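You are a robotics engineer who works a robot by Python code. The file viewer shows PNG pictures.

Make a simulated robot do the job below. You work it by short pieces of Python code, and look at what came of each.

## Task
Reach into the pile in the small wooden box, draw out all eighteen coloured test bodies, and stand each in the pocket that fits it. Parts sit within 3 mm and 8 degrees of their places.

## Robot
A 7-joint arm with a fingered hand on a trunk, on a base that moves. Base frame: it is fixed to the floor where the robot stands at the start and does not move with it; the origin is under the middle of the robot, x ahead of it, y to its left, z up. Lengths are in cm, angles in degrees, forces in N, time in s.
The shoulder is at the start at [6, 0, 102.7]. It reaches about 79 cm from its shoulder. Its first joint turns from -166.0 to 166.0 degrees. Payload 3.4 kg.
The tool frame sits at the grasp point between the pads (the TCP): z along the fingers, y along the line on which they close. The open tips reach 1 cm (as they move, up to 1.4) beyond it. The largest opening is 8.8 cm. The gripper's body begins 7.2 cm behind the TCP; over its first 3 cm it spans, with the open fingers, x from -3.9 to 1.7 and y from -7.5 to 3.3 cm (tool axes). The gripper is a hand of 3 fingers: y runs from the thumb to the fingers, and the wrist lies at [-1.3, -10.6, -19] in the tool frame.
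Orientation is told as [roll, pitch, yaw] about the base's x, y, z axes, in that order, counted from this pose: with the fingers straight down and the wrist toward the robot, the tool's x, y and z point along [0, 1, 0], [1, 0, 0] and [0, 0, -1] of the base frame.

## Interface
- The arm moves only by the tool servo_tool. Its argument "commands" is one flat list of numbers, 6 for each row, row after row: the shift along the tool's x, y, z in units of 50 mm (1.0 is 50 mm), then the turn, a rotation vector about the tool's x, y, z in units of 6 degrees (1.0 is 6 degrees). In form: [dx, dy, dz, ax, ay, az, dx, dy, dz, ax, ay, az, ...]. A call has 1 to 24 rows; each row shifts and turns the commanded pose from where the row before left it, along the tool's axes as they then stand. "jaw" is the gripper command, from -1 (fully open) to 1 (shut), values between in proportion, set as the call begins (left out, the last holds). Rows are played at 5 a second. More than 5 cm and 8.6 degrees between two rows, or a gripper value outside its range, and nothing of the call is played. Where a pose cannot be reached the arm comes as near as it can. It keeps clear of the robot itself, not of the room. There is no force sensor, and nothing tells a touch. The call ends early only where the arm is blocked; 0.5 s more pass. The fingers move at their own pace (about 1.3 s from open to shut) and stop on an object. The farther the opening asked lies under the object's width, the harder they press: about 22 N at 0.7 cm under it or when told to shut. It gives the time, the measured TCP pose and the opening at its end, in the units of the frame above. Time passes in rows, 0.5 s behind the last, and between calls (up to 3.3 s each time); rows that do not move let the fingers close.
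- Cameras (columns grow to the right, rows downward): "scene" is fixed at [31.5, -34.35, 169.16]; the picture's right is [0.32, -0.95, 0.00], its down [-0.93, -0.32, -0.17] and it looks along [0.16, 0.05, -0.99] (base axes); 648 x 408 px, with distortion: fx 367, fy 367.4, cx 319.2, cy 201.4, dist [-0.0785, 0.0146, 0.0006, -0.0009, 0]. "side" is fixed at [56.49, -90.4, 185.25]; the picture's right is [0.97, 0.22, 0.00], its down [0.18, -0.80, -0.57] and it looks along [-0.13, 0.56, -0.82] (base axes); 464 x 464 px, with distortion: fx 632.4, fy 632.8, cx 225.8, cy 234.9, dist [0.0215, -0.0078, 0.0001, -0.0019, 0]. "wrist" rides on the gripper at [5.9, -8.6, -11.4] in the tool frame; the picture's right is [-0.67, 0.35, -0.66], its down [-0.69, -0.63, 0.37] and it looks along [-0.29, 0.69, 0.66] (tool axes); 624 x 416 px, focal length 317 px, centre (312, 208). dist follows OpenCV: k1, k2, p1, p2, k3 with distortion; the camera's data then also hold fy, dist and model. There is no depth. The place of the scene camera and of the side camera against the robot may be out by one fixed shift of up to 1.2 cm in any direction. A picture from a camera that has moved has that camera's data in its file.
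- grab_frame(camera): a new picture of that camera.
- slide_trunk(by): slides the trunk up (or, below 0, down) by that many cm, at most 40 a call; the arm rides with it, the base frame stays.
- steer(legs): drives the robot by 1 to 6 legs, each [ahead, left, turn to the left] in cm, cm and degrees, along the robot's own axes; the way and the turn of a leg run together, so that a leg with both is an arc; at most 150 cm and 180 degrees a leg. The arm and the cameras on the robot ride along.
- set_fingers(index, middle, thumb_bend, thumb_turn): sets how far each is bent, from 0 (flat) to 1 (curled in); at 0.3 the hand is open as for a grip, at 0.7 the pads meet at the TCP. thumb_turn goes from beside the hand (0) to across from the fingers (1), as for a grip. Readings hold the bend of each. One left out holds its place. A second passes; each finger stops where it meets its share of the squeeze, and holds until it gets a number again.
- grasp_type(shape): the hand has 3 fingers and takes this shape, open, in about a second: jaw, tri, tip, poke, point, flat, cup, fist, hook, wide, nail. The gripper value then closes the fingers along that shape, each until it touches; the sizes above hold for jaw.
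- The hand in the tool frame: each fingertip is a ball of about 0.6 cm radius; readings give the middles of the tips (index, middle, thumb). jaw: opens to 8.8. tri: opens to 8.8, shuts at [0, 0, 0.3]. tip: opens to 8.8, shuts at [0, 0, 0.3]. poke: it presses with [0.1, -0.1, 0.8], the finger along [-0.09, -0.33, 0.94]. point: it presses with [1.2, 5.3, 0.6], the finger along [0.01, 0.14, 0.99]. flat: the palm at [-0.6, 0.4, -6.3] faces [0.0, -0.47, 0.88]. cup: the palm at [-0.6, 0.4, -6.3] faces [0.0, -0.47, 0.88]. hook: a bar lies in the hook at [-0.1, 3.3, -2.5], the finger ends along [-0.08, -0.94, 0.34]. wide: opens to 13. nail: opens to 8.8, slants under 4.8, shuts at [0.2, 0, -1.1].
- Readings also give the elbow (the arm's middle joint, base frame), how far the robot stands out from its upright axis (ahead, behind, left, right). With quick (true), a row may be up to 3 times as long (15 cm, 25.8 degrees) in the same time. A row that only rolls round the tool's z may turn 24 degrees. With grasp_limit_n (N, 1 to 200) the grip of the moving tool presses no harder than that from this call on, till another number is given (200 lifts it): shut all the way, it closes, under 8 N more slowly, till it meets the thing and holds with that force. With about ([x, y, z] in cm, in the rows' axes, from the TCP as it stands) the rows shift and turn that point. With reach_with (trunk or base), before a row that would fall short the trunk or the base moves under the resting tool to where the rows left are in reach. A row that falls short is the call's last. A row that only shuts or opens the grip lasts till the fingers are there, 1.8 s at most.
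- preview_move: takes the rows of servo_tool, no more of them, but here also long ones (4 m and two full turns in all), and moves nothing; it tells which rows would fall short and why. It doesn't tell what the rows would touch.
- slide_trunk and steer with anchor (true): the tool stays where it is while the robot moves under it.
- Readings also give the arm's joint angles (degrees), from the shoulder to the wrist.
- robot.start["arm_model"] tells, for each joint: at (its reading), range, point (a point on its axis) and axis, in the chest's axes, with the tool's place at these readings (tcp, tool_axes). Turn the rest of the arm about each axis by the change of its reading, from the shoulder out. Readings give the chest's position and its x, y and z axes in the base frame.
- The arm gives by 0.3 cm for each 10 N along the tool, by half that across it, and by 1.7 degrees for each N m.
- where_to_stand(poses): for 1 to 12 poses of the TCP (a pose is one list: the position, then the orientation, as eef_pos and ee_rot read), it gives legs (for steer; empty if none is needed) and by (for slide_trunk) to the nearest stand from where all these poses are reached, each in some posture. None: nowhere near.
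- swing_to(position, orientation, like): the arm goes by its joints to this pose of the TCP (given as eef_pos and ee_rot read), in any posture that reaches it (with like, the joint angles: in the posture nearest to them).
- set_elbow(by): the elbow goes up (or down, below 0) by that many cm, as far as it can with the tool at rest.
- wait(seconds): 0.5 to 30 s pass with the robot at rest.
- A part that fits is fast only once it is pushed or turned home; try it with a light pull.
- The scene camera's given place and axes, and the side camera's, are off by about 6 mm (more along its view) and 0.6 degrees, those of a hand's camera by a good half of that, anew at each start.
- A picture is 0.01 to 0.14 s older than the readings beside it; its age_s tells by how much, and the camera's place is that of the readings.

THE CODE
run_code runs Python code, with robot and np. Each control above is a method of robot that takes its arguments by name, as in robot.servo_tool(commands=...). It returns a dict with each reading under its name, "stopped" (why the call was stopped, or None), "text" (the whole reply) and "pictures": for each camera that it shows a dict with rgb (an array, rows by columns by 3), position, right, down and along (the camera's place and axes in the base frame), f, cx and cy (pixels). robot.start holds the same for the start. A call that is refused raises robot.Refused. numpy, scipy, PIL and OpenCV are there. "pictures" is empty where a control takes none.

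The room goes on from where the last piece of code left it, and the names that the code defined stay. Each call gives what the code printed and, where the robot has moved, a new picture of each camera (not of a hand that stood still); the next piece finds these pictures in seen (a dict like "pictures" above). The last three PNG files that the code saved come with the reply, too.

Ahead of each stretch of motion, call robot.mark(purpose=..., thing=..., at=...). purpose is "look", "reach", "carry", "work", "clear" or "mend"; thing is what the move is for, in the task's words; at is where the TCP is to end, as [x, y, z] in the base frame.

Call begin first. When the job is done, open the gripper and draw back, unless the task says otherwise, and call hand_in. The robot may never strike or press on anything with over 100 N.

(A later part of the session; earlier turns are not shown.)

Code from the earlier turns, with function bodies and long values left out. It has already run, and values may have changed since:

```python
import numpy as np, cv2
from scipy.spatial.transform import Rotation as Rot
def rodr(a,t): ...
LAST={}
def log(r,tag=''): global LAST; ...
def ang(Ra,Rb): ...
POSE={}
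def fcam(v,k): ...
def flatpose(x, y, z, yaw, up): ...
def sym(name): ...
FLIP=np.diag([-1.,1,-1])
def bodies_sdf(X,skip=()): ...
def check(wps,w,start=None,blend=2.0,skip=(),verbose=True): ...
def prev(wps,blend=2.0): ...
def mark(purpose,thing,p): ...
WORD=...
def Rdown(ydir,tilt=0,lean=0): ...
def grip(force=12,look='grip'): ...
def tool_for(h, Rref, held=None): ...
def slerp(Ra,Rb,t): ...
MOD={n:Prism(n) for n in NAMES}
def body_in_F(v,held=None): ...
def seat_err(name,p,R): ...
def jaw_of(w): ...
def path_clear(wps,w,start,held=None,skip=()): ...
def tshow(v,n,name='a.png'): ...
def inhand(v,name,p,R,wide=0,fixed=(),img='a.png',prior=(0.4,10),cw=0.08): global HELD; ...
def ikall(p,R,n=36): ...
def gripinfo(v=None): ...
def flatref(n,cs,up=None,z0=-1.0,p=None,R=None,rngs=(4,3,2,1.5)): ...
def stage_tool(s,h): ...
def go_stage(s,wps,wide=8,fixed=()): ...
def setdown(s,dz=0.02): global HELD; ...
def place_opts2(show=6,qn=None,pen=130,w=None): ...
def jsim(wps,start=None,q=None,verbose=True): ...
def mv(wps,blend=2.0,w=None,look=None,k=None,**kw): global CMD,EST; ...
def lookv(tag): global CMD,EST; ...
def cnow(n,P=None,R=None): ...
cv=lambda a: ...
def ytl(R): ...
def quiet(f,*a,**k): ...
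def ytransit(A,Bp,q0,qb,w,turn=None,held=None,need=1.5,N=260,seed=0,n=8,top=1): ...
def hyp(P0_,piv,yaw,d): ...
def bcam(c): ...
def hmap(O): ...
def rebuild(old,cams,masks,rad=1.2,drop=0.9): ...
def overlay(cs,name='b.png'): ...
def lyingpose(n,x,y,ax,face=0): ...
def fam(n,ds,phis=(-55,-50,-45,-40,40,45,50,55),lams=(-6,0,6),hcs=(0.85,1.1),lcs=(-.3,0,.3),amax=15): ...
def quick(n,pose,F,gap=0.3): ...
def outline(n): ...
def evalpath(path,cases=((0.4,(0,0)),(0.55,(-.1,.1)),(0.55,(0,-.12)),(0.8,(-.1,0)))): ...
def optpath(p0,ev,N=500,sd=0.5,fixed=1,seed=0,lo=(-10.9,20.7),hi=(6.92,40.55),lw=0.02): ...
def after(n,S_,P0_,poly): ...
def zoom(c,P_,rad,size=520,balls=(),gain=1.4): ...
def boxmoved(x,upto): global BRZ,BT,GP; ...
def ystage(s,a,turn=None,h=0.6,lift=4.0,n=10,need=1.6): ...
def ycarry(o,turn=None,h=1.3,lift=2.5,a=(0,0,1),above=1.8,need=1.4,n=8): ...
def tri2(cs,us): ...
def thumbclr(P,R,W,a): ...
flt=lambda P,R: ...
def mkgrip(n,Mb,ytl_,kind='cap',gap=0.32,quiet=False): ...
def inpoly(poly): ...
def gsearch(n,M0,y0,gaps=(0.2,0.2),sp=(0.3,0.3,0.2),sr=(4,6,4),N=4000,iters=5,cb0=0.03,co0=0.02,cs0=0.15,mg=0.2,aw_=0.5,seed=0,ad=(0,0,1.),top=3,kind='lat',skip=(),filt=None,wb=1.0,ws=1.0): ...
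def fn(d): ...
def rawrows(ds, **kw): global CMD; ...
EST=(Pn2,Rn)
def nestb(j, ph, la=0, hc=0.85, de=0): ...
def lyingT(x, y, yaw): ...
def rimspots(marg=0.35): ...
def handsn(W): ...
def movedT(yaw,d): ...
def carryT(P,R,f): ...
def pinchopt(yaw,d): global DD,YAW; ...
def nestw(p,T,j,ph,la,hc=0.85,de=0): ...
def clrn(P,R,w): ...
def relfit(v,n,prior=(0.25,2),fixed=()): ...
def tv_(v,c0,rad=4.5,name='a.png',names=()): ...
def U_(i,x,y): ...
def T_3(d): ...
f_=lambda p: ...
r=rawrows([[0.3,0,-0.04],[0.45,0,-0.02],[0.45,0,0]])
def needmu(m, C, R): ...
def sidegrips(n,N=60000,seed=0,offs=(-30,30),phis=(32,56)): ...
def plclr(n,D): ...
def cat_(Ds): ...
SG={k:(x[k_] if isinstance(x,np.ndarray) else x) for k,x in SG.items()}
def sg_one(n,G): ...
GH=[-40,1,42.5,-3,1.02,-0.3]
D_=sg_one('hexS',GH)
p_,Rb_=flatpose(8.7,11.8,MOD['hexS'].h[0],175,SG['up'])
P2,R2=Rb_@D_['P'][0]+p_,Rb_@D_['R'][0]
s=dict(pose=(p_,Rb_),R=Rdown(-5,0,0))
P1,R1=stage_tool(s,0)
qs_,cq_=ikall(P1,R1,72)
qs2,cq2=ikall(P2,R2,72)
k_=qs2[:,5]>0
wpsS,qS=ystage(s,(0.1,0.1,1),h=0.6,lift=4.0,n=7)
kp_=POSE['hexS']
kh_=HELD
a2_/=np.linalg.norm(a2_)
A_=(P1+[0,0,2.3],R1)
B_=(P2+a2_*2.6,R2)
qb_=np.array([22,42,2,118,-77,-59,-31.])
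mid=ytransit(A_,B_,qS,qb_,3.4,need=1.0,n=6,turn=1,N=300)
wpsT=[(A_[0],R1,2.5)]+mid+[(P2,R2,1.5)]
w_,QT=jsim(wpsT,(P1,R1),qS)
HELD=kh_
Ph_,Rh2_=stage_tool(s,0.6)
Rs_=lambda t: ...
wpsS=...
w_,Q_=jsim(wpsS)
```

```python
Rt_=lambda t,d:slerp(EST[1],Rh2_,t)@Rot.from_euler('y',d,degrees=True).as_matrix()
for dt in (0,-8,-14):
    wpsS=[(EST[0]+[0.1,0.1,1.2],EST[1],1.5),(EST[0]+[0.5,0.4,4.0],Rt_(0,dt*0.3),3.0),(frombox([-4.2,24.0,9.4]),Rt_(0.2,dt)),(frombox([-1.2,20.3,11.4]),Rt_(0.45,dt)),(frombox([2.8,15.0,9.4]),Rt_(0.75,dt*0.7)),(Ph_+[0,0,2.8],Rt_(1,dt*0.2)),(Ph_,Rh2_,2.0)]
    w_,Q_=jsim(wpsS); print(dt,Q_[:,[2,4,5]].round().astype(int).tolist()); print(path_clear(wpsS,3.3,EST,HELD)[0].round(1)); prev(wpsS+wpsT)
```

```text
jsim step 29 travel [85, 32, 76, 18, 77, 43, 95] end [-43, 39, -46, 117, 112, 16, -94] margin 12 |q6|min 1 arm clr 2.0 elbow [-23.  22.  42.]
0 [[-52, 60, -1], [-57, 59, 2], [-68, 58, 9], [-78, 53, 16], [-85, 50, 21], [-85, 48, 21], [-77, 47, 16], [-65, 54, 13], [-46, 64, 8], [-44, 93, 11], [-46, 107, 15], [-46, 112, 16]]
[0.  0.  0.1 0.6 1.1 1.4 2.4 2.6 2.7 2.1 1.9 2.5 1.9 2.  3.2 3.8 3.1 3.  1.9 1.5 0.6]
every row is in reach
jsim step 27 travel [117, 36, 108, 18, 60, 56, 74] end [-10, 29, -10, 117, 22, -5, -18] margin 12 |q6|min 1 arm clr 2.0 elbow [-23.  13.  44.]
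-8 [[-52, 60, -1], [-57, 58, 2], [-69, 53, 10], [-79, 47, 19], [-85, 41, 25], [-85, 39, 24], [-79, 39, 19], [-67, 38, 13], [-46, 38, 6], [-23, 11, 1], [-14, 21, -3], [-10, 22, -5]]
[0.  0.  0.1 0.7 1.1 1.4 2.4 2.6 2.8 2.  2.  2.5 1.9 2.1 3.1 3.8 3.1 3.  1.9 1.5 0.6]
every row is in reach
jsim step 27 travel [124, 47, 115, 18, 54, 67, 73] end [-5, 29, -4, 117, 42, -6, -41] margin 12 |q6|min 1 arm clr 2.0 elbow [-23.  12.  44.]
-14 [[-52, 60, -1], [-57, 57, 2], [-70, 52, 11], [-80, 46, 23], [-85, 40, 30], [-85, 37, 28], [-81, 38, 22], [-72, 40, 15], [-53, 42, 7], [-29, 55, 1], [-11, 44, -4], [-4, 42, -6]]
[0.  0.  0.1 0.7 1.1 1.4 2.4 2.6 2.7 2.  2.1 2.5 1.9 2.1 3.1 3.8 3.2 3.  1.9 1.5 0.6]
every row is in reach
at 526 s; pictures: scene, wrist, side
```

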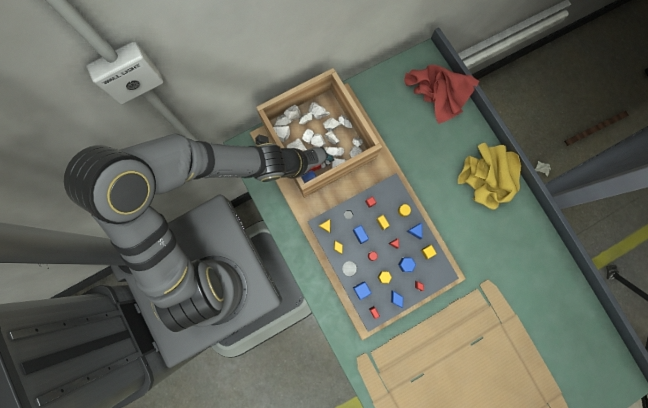

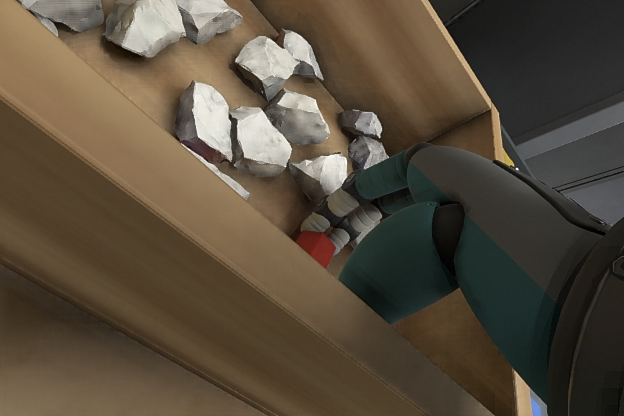

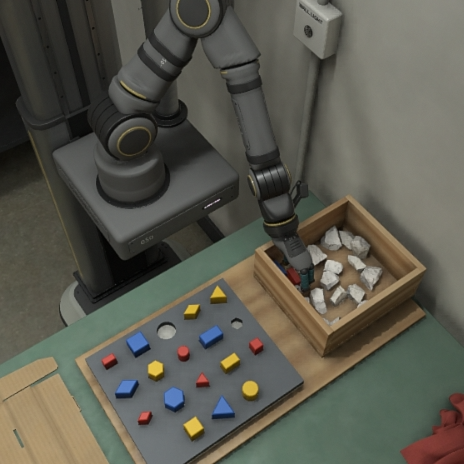

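```python
dt=-10
wpsS=[(EST[0]+[0.1,0.1,1.2],EST[1],1.5),(EST[0]+[0.5,0.4,4.0],Rt_(0,dt*0.3),3.0),(frombox([-4.2,24.0,9.4]),Rt_(0.2,dt)),(frombox([-1.2,20.3,11.4]),Rt_(0.45,dt)),(frombox([2.8,15.0,9.4]),Rt_(0.75,dt*0.7)),(Ph_+[0,0,2.8],Rt_(1,dt*0.2)),(Ph_,Rh2_,2.0)]
v=go_stage(s,wpsS,fixed=('side',))
```

```text
rows 11 t 528.6 at [ 8.63 11.71  2.13] err [ 0.04 -0.26  0.17] deg 0.30 w 3.24 q [1, 29, 3, 116, 59, -7, -60]
loc n=119/119 F [ 8.67 11.71  2.27] vs reading [ 0.03 -0.02  0.14] sd [0.02 0.01 0.03]
view 218 true-est [ 0.08 -0.26  0.3 ] true-CMD [ 0.09 -0.24  0.27]
inhand [-0.12  0.04  0.5 ] shift [ 0.02 -0.06  0.11] rot [-2.05  2.65 -0.95] [(117, 167), (82, 209)] gaps [-0.06  0.02 -0.13]
tips in body [[0.12, -0.77, 2.31], [0.3, 0.62, 2.4], [0.28, -0.02, -2.25]] axis in tool [-0.06  1.    0.  ] tips [[0.48, 2.09, 0.34], [-0.87, 2.07, 0.32], [0.08, -2.25, 0.21]]
body at [ 8.72 11.55  1.78] lowest 0.72 up [ 1.   -0.05  0.03]
at 529 s; pictures: scene, wrist, side, a.png
```

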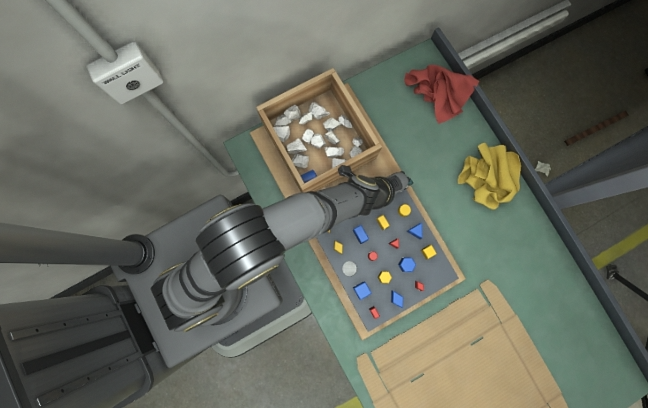

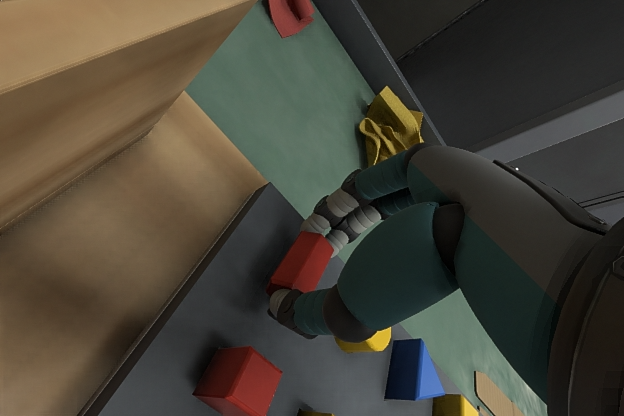

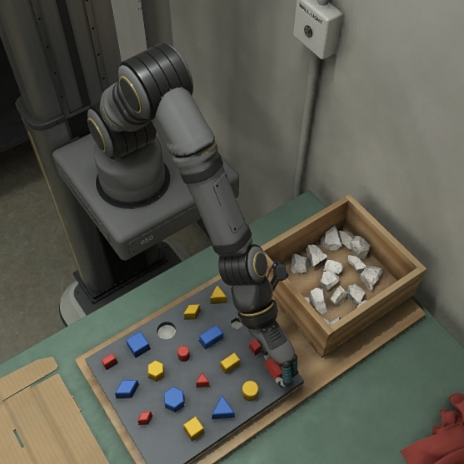

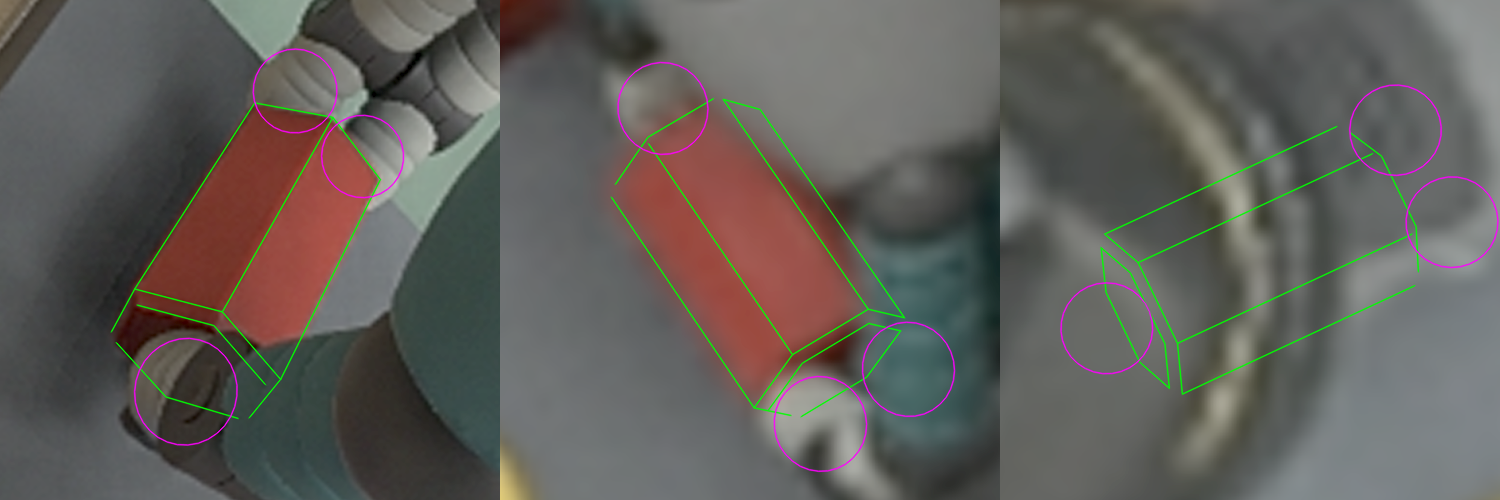

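```python
setdown(s,0.0); v=lookv('hexS down'); print(EST[0],ytl(EST[1]).round())
q_=np.array(LAST['joint angles']); A_=(EST[0]+[0,0,2.4],EST[1]); B_=(P2+a2_*2.6,R2)
wpsT=[(A_[0],EST[1],2.0)]+mid[:-1]+[(B_[0],R2,2.5),(P2+a2_*1.2,R2,1.5)]
print(path_clear(wpsT,4.15,EST,None)[0].round(1)); print(path_clear(wpsT,2.9,EST,None)[0].round(1)); jsim(wpsT); prev(wpsT+[(P2,R2,1.0)])
```

```text
{'static': '0.53@14/15 s0', 'bodies': '1.28@14/15 s19', 'stones': '10.80@14/15 s2', 'held': [0.5, 0.2, 0.0]}
rows 3 t 530.1 at [ 8.66 11.91  1.45] err [-0.01 -0.06 -0.02] deg 0.24 w 3.24 q [-13, 31, -10, 114, 80, -5, -76]
loc n=112/112 F [ 8.65 11.97  1.49] vs reading [0.08 0.02 0.09] sd [0.03 0.01 0.04]
view 219 true-est [-0.02 -0.    0.02] true-CMD [ 0.06 -0.2   0.24]
[ 8.65 11.97  1.49] [-2. -7.  0.]
[0.2 0.5 1.2 1.2 1.1 1.1 1.1 1.3 1.4 1.6 1.7 1.7 1.8 1.9 1.7 1.6 1.5 1.3 1.4 2.  1.7 1.5 1.2 1.1]
[-0.4  0.2  1.   1.   0.9  0.9  1.   1.1  1.2  1.3  1.4  1.4  1.5  1.5  1.5  1.5  1.5  1.3  1.4  1.5  1.5  1.2  0.9  0.7]
jsim step 22 travel [44, 18, 32, 33, 195, 51, 90] end [30, 40, 9, 120, -81, -55, -31] margin 14 |q6|min 5 arm clr 2.0 elbow [-21.   2.  41.]
every row is in reach
at 530 s; pictures: scene, wrist, side
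```

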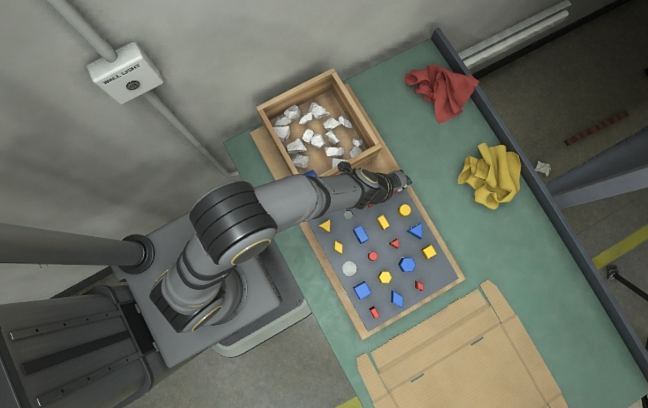

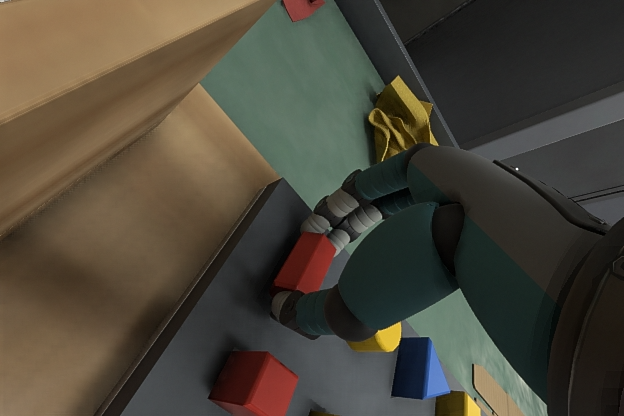

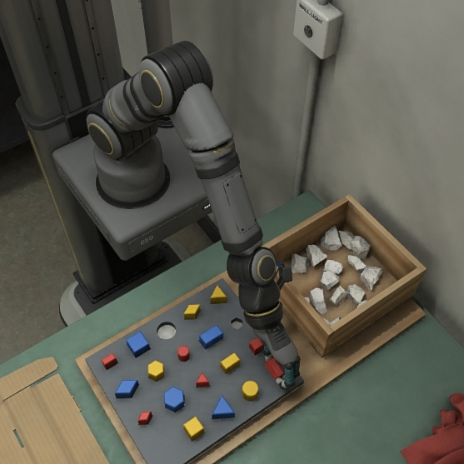

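```python
RX_=lambda d:Rot.from_euler('x',d,degrees=True).as_matrix()
w1_=[(EST[0]+[0,0,1.3],EST[1],1.5),(EST[0]+[0,0,2.7],EST[1]@RX_(-6),2.0)]
w2_=[(mid[0][0]+[0,0,0.3],mid[0][1]@RX_(-6))]+[(mid[1][0],mid[1][1]@RX_(-3))]+mid[2:-1]+[(B_[0],R2,2.5),(P2+a2_*1.2,R2,1.5)]
print(path_clear(w1_+w2_,4.15,EST,None)[0].round(1)); w_,Q_=jsim(w1_+w2_); print(Q_[:,4:6].round().astype(int).tolist()); prev(w1_+w2_+[(P2,R2,1.0)])
assert w_<25
mark('reach',WORD['hexS'],P2); TARGET='hexS'; r=log(robot.servo_tool(commands=[0.]*6,jaw=jaw_of(4.15))); print(r['width'])
mv(w1_,blend=1.0,k=1.0); v=mv(w2_,blend=1.0,w=2.85,look='regrip hexS')
flatref('hexS',[v['cam'],fcam(v,'side'),fcam(v,'scene')],z0=0.0); tshow(v,'hexS')
```

```text
[0.2 0.2 0.3 0.7 1.  1.3 1.2 1.1 1.1 1.1 1.2 1.4 1.5 1.7 1.7 1.8 1.9 1.7 1.6 1.5 1.3 1.4 2.  1.7 1.5 1.2 1.1]
jsim step 27 travel [45, 20, 35, 33, 182, 52, 84] end [27, 39, 7, 120, -80, -57, -30] margin 14 |q6|min 5 arm clr 2.0 elbow [-21.   3.  41.]
[[80, -5], [90, -5], [63, -12], [49, -17], [41, -21], [33, -24], [28, -28], [24, -32], [18, -35], [10, -39], [0, -43], [-14, -46], [-28, -48], [-44, -49], [-60, -51], [-74, -54], [-80, -57], [-80, -57]]
every row is in reach
Traceback (most recent call last):
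  File "code557", line 5, in <module>
    assert w_<25
           ^^^^^
AssertionError
at 530 s; pictures: scene, wrist, side
```

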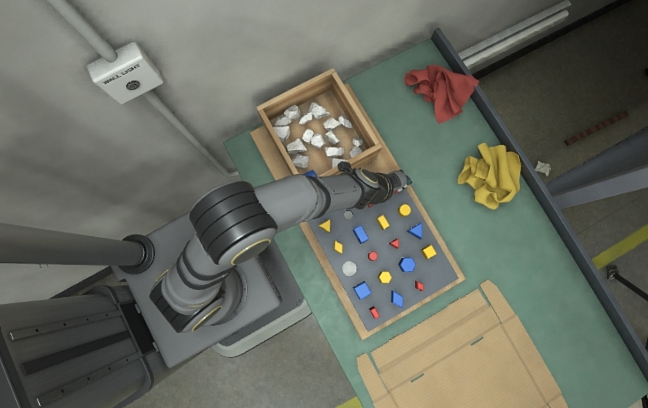

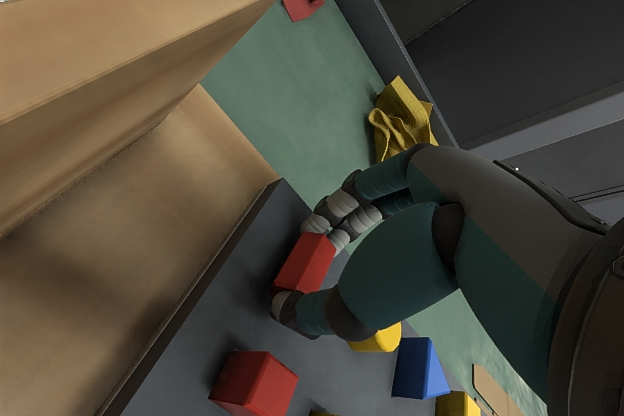

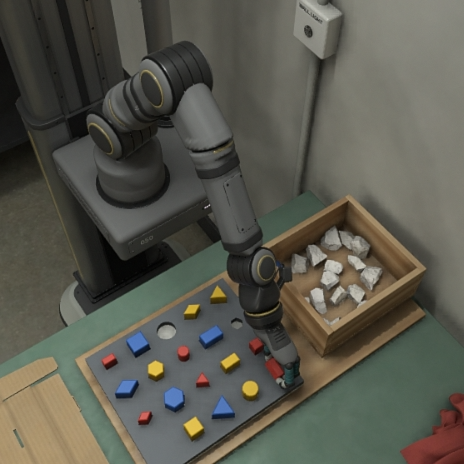

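```python
RY_=lambda d:Rot.from_euler('y',d,degrees=True).as_matrix()
w1_=[(EST[0]+[0,0,1.3],EST[1]@RY_(-5)@RX_(-1.5),1.5),(EST[0]+[0,0,2.7],EST[1]@RY_(-10)@RX_(-4),2.0)]
w2_=[(mid[0][0]+[0,0,0.3],mid[0][1]@RY_(-3)@RX_(-3))]+[(mid[1][0],mid[1][1]@RX_(-1))]+mid[2:-1]+[(B_[0],R2,2.5),(P2+a2_*1.2,R2,1.5)]
c_=path_clear(w1_+w2_,4.15,EST,None)[0]; print(c_.round(1)); w_,Q_=jsim(w1_+w2_); print(Q_[:,4:6].round().astype(int).tolist())
assert w_<23 and c_.min()>0.15
mark('reach',WORD['hexS'],P2); TARGET='hexS'; r=log(robot.servo_tool(commands=[0.]*6,jaw=jaw_of(4.15))); print(r['width'])
mv(w1_,blend=1.0,k=1.0); v=mv(w2_,blend=1.0,w=2.85,look='regrip hexS')
flatref('hexS',[v['cam'],fcam(v,'side'),fcam(v,'scene')],z0=0.0); tshow(v,'hexS')
```

```text
[0.2 0.2 0.4 0.7 1.  1.4 1.3 1.2 1.2 1.2 1.3 1.4 1.6 1.7 1.7 1.8 1.9 1.7 1.6 1.5 1.3 1.4 2.  1.7 1.5 1.2 1.1]
jsim step 16 travel [40, 19, 20, 33, 165, 56, 59] end [19, 39, -2, 120, -77, -61, -29] margin 14 |q6|min 5 arm clr 2.0 elbow [-20.   5.  41.]
[[80, -5], [83, -8], [82, -15], [68, -18], [51, -20], [39, -23], [31, -26], [23, -30], [14, -35], [5, -40], [-5, -44], [-18, -48], [-32, -51], [-46, -53], [-60, -56], [-73, -59], [-77, -61], [-77, -61]]
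4.06
rows 3 t 532.4 at [ 8.57 12.13  3.75] err [-0.09  0.16 -0.44] deg 0.54 w 4.11 q [-20, 28, -12, 117, 82, -15, -81]
rows 14 t 535.8 at [ 6.91 11.6   2.42] err [ 0.01 -0.09 -0.05] deg 0.46 w 2.9 q [16, 39, -5, 119, -76, -62, -29]
loc n=84/87 F [ 6.89 11.51  2.51] vs reading [ 0.04 -0.13  0.03] sd [0.05 0.03 0.02]
view 220 true-est [-0.01 -0.18  0.03] true-CMD [-0.03 -0.18 -0.07]
hexS [ 8.67 11.92  1.01] moved [-0.03  0.12  0.03] axis [ 1.   -0.04 -0.  ] [(135, 213), (131, 209), (96, 207)]
tips [[0.51, 2.0, 0.36], [-0.9, 2.02, 0.3], [0.08, -2.05, 0.3]]
at 536 s; pictures: scene, wrist, side, a.png
```

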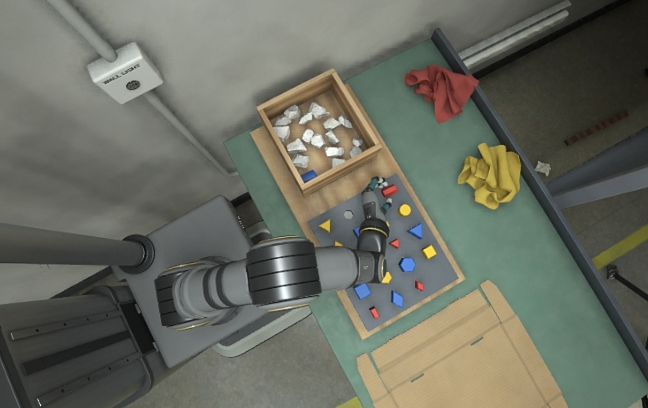

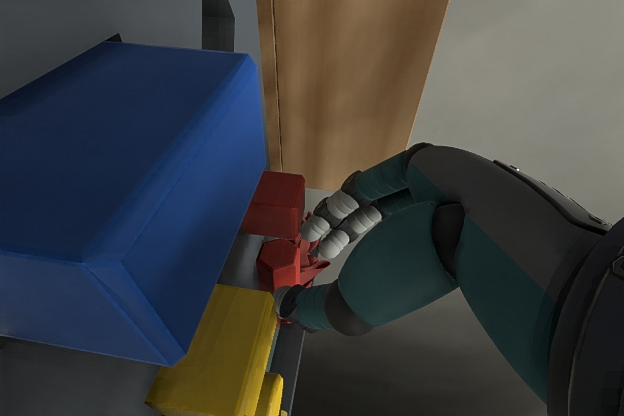

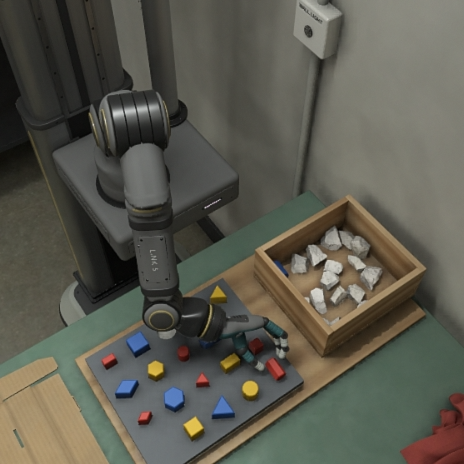

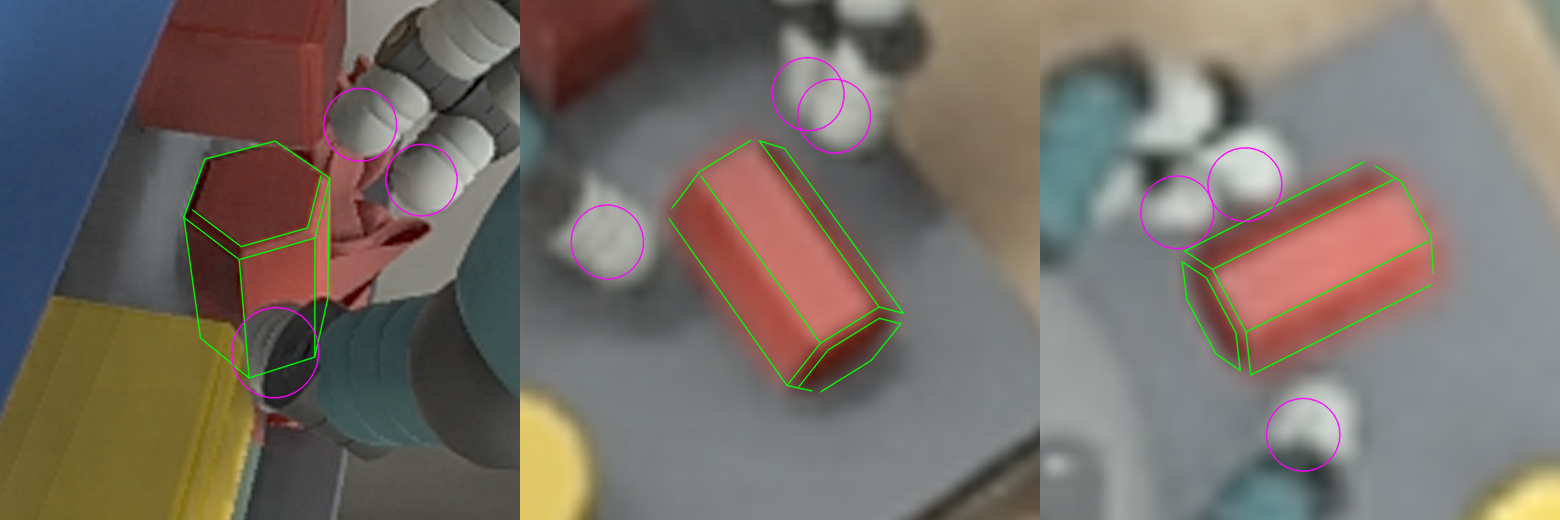

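```python
p_,Rb_=POSE['hexS']; T_=min([Rb_@F_@Sy for F_ in(np.eye(3),FLIP) for Sy in sym('hexS')],key=lambda A:ang(A,s['re']['T'])); p_=np.r_[p_[:2],0.99]; POSE['hexS']=(p_,T_)
others=['hexS','cirL']
for yw in (0,-1.5,-2.7):
    Tz=rodr([0,0,1],np.radians(yw))@T_; Pq,Rq=Tz@D_['P'][0]+p_,Tz@D_['R'][0]; Hs=handsn(np.array([2.9]))[0]; X=Pq+Hs[:,:3]@Rq.T
    print(yw,Pq,ytl(Rq).round(1),clrn(Pq,Rq,2.9),(bodies_sdf(X[None],others)[0]-Hs[:,3])[-5:].round(2),'cam',(Pq+Rq@[5.9,-8.6,-11.4]).round(2)); cnow('hexS',Pq,Rq)
print(v['cam'].p, MOD['recL'].h, (MOD['recL'].V@POSE['recL'][1].T+POSE['recL'][0]).round(1)[-4:].tolist())
```

```text
0 [ 7.36 11.81  1.39] [ 77.  -46.4 -17.6] near 0.10@30 far 1.46@70 bodies 0.54@21 [0.97 1.09 2.38 8.2  8.  ] cam [-5.05  2.72  2.81]
w 1.97 ang [ 9. 18.  5.] contacts [[7.24, 13.65, 1.2], [8.17, 13.07, 2.16], [7.57, 10.26, 0.83]]
-1.5 [ 7.36 11.85  1.39] [ 75.5 -46.4 -17.6] near 0.10@30 far 1.46@70 bodies 0.59@21 [0.88 1.48 8.2  8.2  8.  ] cam [-5.29  3.09  2.81]
w 1.97 ang [ 8. 18.  5.] contacts [[7.28, 13.65, 1.19], [8.2, 13.07, 2.15], [7.53, 10.27, 0.82]]
-2.7 [ 7.36 11.88  1.39] [ 74.3 -46.4 -17.6] near 0.10@30 far 1.46@70 bodies 0.64@21 [0.87 1.8  8.2  8.2  8.  ] cam [-5.47  3.38  2.81]
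w 1.97 ang [ 7. 18.  6.] contacts [[7.32, 13.65, 1.19], [8.22, 13.07, 2.15], [7.49, 10.27, 0.82]]
[-6.05  2.92  3.84] [1.05 1.93 1.05 1.93 1.79 1.79] [[-2.1, 3.9, -1.3], [-2.1, 7.7, -1.3], [-4.2, 7.7, -1.3], [-4.2, 3.9, -1.3]]
at 536 s; pictures: none, as the robot has not moved
```

```python
Tz=rodr([0,0,1],np.radians(-1.5))@T_; Pq,Rq=Tz@D_['P'][0]+p_,Tz@D_['R'][0]
v=mv([(Pq+[-0.2,0,0.5],Rq,0.6),(Pq,Rq,0.3)],blend=0.4,k=0.7,look='at hexS'); p1_,R1_=relfit(v,'hexS',prior=(0.15,1)); cnow('hexS'); print(v['tips'].tolist(),(v['F'][0]+v['tips']@v['F'][1].T)[:,2]); tshow(v,'hexS')
```

```text
rows 4 t 536.9 at [ 7.4  11.87  1.39] err [ 0.04  0.02 -0.  ] deg 0.34 w 2.9 q [16, 42, -5, 117, -76, -63, -29]
loc n=41/42 F [ 7.27 11.7   1.38] vs reading [ 0.01 -0.17  0.05] sd [0.09 0.05 0.02]
view 221 true-est [-0.1  -0.14 -0.01] true-CMD [-0.11 -0.25 -0.05]
rel shift [-0.06 -0.   -0.  ] 0.4 deg [(64, 213)] tips in body [[1.5, -1.05, 1.53], [0.81, -1.87, 0.63], [-1.8, 1.23, 1.21]]
w 1.96 ang [10. 18.  4.] contacts [[7.19, 13.65, 1.21], [8.11, 13.06, 2.18], [7.44, 10.27, 0.84]]
[[0.51, 2.0, 0.36], [-0.9, 2.02, 0.3], [-0.05, -1.98, 0.21]] [1.2  2.26 0.86]
tips [[0.51, 2.0, 0.36], [-0.9, 2.02, 0.3], [-0.05, -1.98, 0.21]]
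at 537 s; pictures: scene, wrist, side, a.png
```

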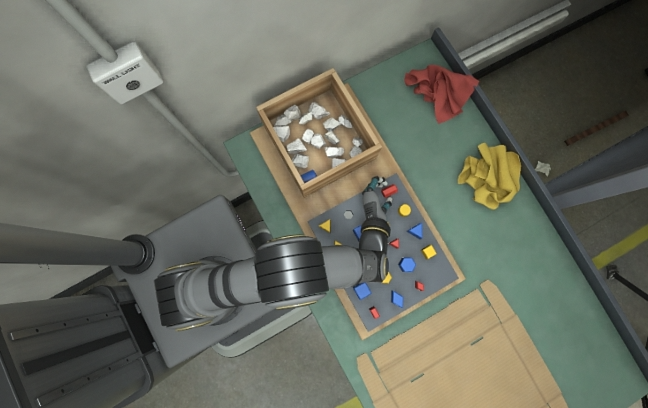

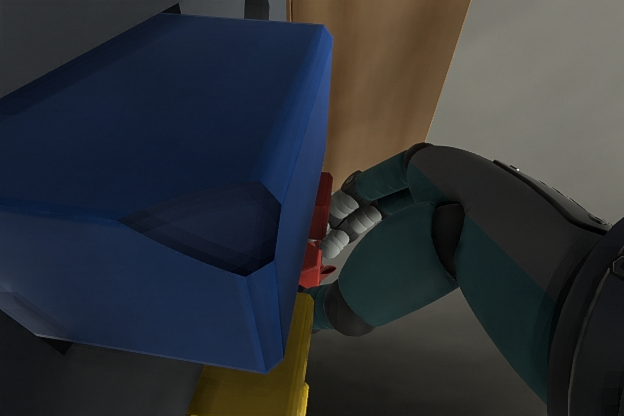

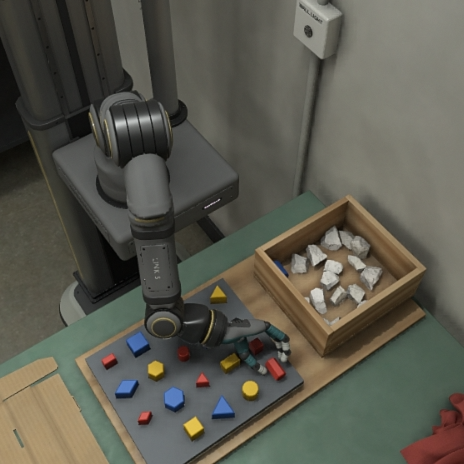

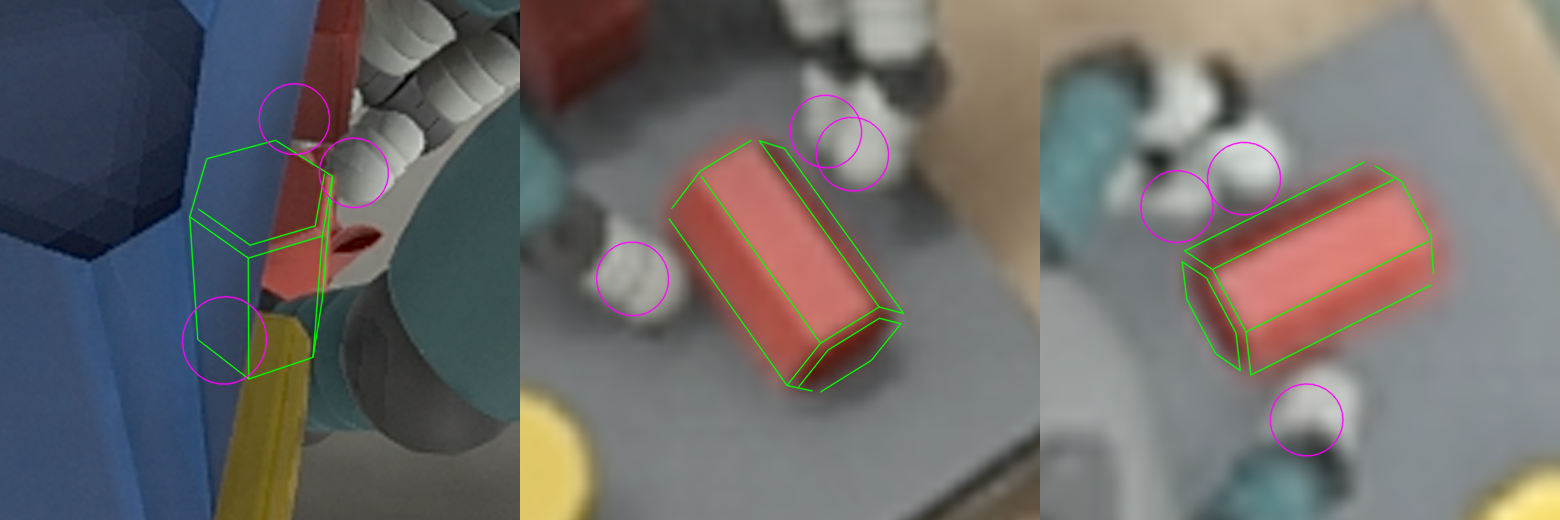

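```python
v=grip(6); p_,R_=POSE['hexS']; HELD=('hexS',EST[1].T@(p_-EST[0]),EST[1].T@R_); inhand(v,*HELD,wide=0,cw=0.15,prior=(0.2,5),fixed=('side','scene')); gripinfo(v); os_=place_opts2()
```

```text
grip t 538.2 w 1.75 [[0.57, 1.55, 0.37], [-0.94, 1.34, 0.25], [-0.17, -1.45, 0.22]] [0.61, 0.63, 0.62, 1.0]
loc n=42/43 F [ 7.28 11.68  1.24] vs reading [-0.04 -0.21  0.06] sd [0.08 0.05 0.02]
view 222 true-est [ 0.01 -0.03 -0.14] true-CMD [-0.1  -0.27 -0.19]
inhand [-0.74  0.28  1.12] shift [-0.04  0.06 -0.11] rot [ 3.2  -0.27 -2.86] [(24, 169), (138, 209), (115, 207)] gaps [-0.17 -0.03  0.08]
tips in body [[1.29, -0.84, 1.47], [0.47, -1.5, 0.54], [-1.23, 1.2, 1.13]] axis in tool [ 0.67  0.02 -0.74] tips [[0.57, 1.55, 0.37], [-0.94, 1.34, 0.25], [-0.17, -1.45, 0.22]]
k 1 cost 146 clr 0.96 (far 3.8 bodies 1.0) ydir 14 tilt 42 turn 105 [32, 35, 2, 125, -99, -54, 81]
k 2 cost 324 clr 0.16 (far 3.8 bodies 0.2) ydir 74 tilt 42 turn 90 [15, 57, -4, 80, -139, -89, 85]
k 3 cost 351 clr 1.41 (far 3.1 bodies 1.4) ydir 134 tilt 42 turn 104 [-10, 70, -17, 55, -161, -112, 56]
depth -1.22
at 538 s; pictures: scene, wrist, side, a.png
```

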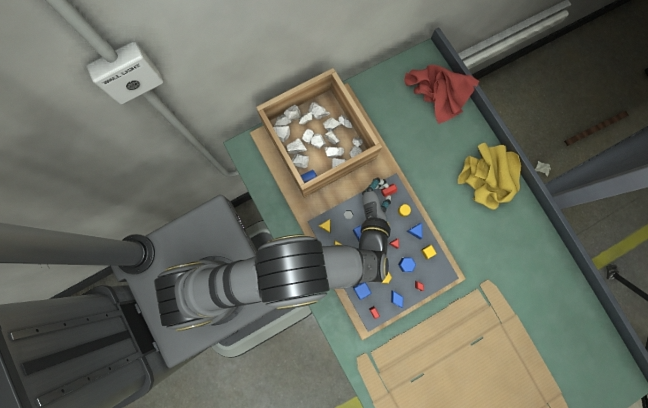

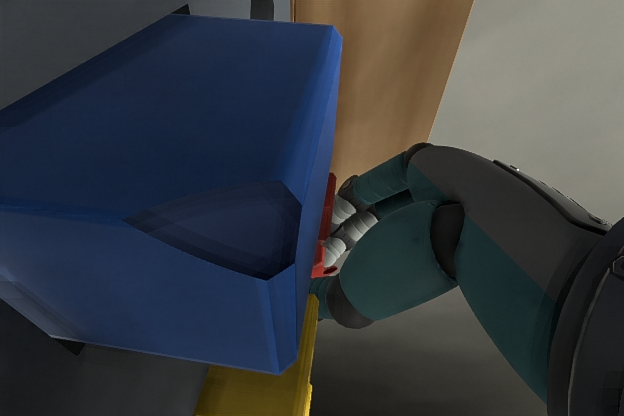

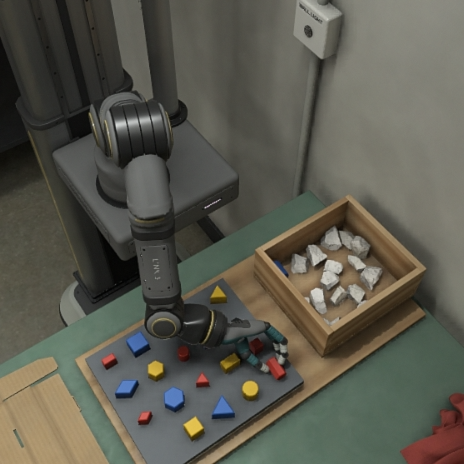

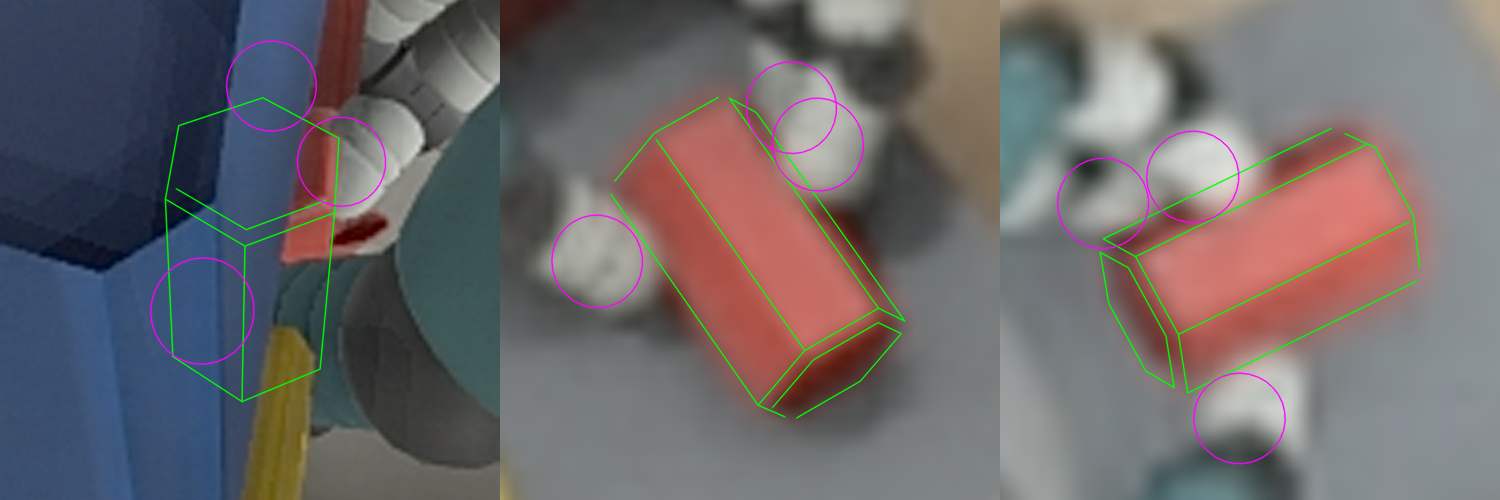

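```python
o=os_[0]; wps=ycarry(o,h=1.0,lift=2.6,a=(0,0,1),above=1.6,need=1.2,n=7); print([(p[0].round(1).tolist(),ytl(p[1]).round().astype(int).tolist()) for p in wps]); print(path_clear(wps,1.8,EST,HELD)[0].round(1))
```

```text
ytransit cost 28 [ 0.   0.1  0.1 -0.9  1.8  3.1 -8.2  0.4] zmax 6.8 [  27.   27.   -3.  127. -101.  -57.   87.]
{'static': '0.23@0/85 s2', 'bodies': '0.50@0/85 s21', 'stones': '8.80@0/85 s3', 'held': [0.9, 2.6, 1.9, 1.5, 1.8, 1.6, 1.6, 1.3, 1.2, 1.3, 1.4, 1.8, 2.1, 2.5, 2.5, 2.0, 1.0]}
jsim step 9 travel [10, 30, 4, 11, 27, 21, 117] end [25, 30, -5, 126, -99, -58, 84] margin 20 |q6|min 50 arm clr 2.0 elbow [-24.   4.  44.]
every row is in reach
rows 17
[([7.3, 11.7, 2.2], [75, -47, -18]), ([7.3, 11.7, 3.8], [75, -47, -18]), ([5.8, 11.3, 4.5], [68, -34, -19]), ([4.3, 10.9, 5.3], [60, -21, -20]), ([2.8, 10.7, 6.1], [51, -8, -19]), ([1.3, 10.7, 6.7], [42, 5, -17]), ([-0.3, 10.8, 6.8], [33, 18, -13]), ([-1.8, 11.0, 6.5], [24, 30, -8]), ([-3.4, 11.4, 5.7], [15, 42, -2]), ([-3.4, 11.4, 4.1], [15, 42, -2])]
[0.4 0.7 1.1 1.6 2.1 2.7 2.3 1.9 1.6 1.6 1.6 1.7 1.7 1.6 1.3 1.2 1.3 1.4 1.3 1.5 1.8 1.9 2.2 2.6 2.4 2.6 2.6 2.1 1.5 1. ]
at 538 s; pictures: scene, wrist, side
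```

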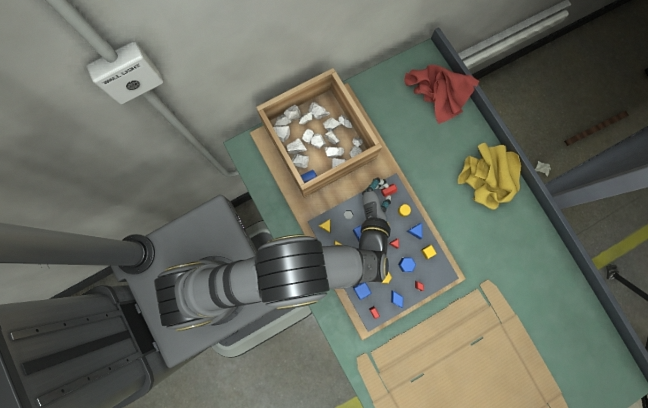

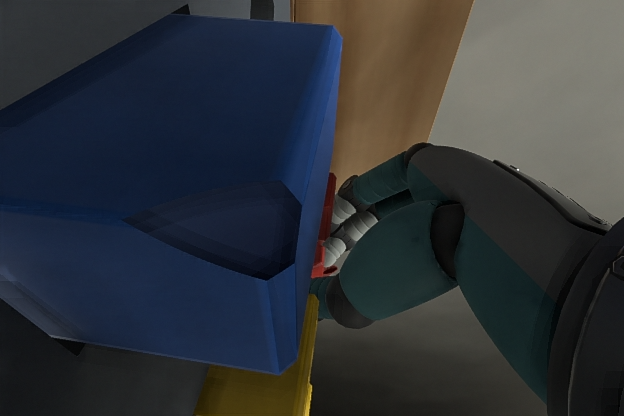

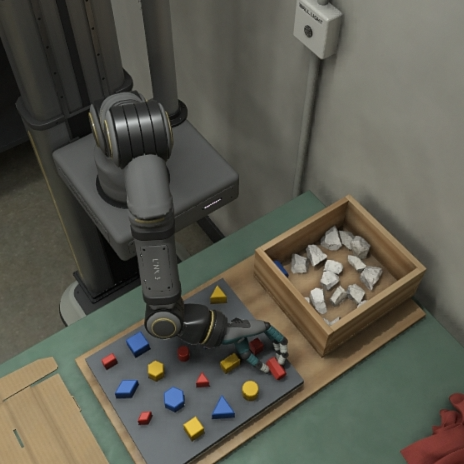

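```python
mark('carry',WORD['hexS'],o['P']); v=mv(wps[:2],blend=1,look='lifted hexS'); inhand(v,*HELD,wide=8,cw=0.15,prior=(0.25,8),fixed=('side','scene')); gripinfo(v)
```

```text
rows 2 t 539.2 at [ 7.17 11.54  3.86] err [-0.11 -0.14  0.02] deg 0.24 w 1.67 q [16, 38, -6, 118, -78, -63, -25]
loc n=118/125 F [ 7.32 11.63  3.77] vs reading [ 0.19  0.03 -0.11] sd [0.06 0.04 0.02]
view 223 true-est [ 0.04 -0.05 -0.07] true-CMD [-0.   -0.16 -0.15]
inhand [-0.61  0.11  1.02] shift [ 0.12 -0.17 -0.1 ] rot [-3.6  -1.82  6.59] [(94, 213), (136, 209), (107, 207)] gaps [-0.06  0.16 -0.05]
tips in body [[1.45, -0.79, 1.38], [0.76, -1.55, 0.42], [-1.35, 0.95, 0.92]] axis in tool [ 0.69  0.05 -0.72] tips [[0.57, 1.55, 0.37], [-0.94, 1.34, 0.25], [-0.08, -1.53, 0.35]]
at 539 s; pictures: scene, wrist, side, a.png
```

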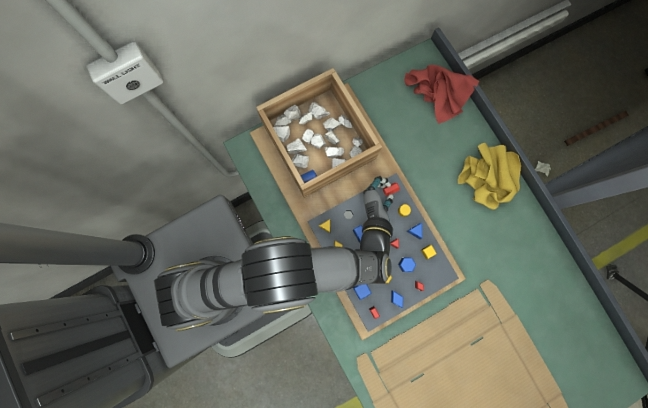

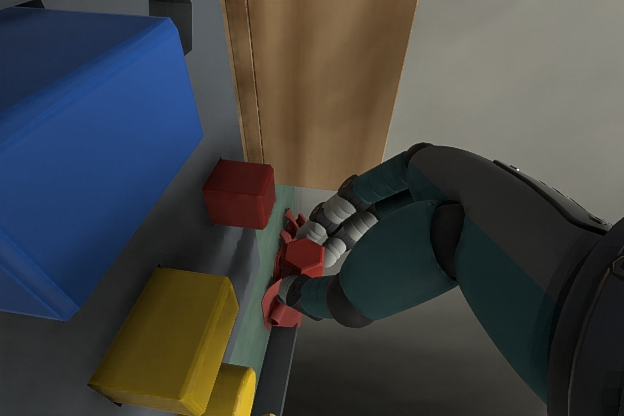

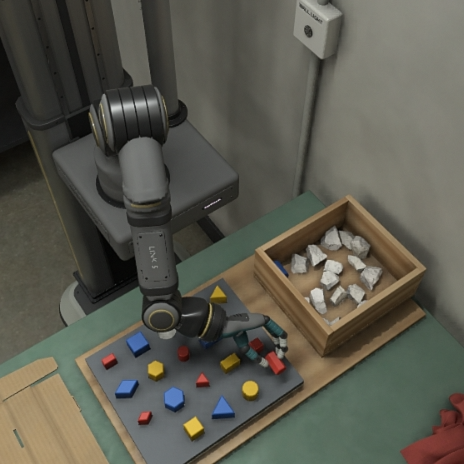

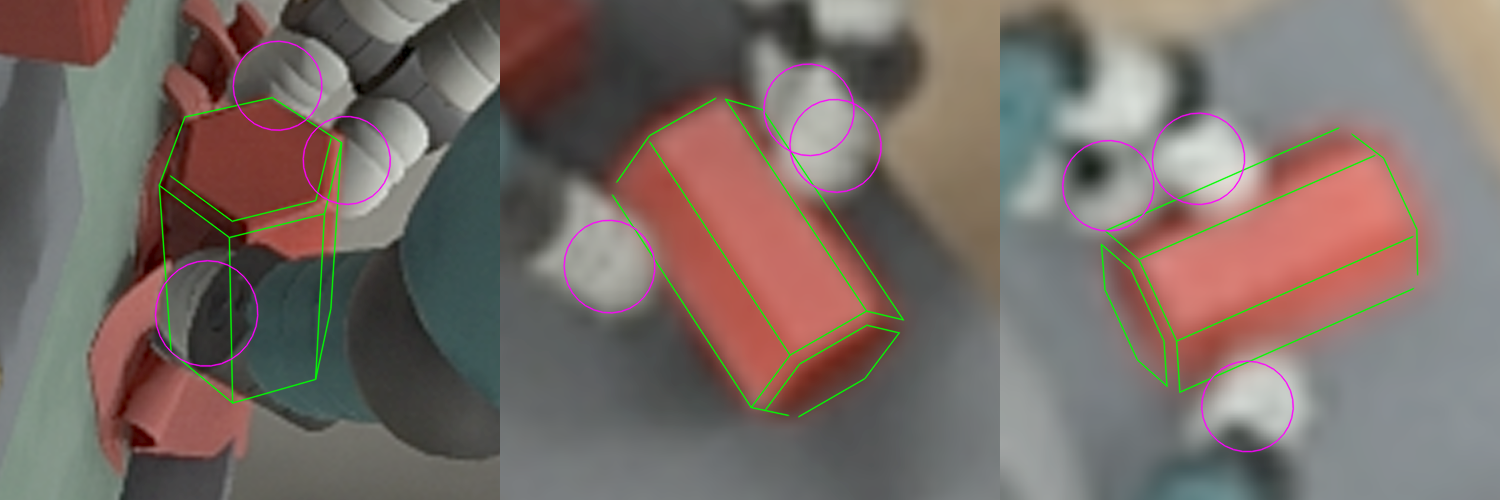

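```python
o=place_opts2(show=1)[0]; Ph,Rh=tool_for(1.0,o['R']); print(ytl(Rh).round())
wps2=[(p[0]+[0,0,0.2],p[1]) for p in wps[2:-2]]+[(Ph+[0,0,1.6],Rh),(Ph,Rh,2.0)]; c_=path_clear(wps2,1.7,EST,HELD)[0]; print(c_.round(1)); w_,Q_=jsim(wps2)
assert c_.min()>0.9 and w_<15
v=mv(wps2,look='hover hexS'); inhand(v,*HELD,wide=8,cw=0.15,prior=(0.25,8),fixed=('side',)); gripinfo(v); seat_err('hexS',*body_in_F(v))
```

```text
k 1 cost 219 clr 0.44 (far 3.8 bodies 0.4) ydir 21 tilt 44 turn 102 [26, 39, -4, 119, -103, -63, 81]
depth -1.22
[24. 44. -4.]
[2.1 1.7 1.5 1.6 1.8 1.7 1.8 1.6 1.4 1.5 1.5 1.6 1.6 1.8 2.2 2.2 2.5 2.6 2.5 2.6 2.6 2.1 1.5 1. ]
jsim step 9 travel [11, 30, 4, 15, 28, 24, 112] end [25, 35, -5, 120, -104, -64, 84] margin 20 |q6|min 51 arm clr 2.0 elbow [-22.   3.  43.]
rows 16 t 542.9 at [-3.32 11.45  3.97] err [-0.14  0.12  0.02] deg 0.49 w 1.68 q [19, 36, -12, 120, -101, -66, 84]
loc n=232/266 F [-3.33 11.42  3.95] vs reading [-0.04 -0.03  0.  ] sd [0.02 0.03 0.02]
view 224 true-est [-0.15  0.09  0.01] true-CMD [-0.15  0.04 -0.04]
inhand [-0.66  0.17  1.  ] shift [-0.04  0.06 -0.02] rot [ 2.74  1.32 -5.79] [(94, 213), (44, 213)] gaps [-0.06  0.08  0.05]
tips in body [[1.4, -0.88, 1.33], [0.6, -1.55, 0.39], [-1.22, 1.16, 0.98]] axis in tool [ 0.68  0.02 -0.73] tips [[0.57, 1.55, 0.37], [-0.94, 1.34, 0.25], [-0.08, -1.53, 0.35]]
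hexS foot off [-0.04  0.14] foot z 1.00 tilt 2.4 yaw 6.0
at 543 s; pictures: scene, wrist, side, a.png
```

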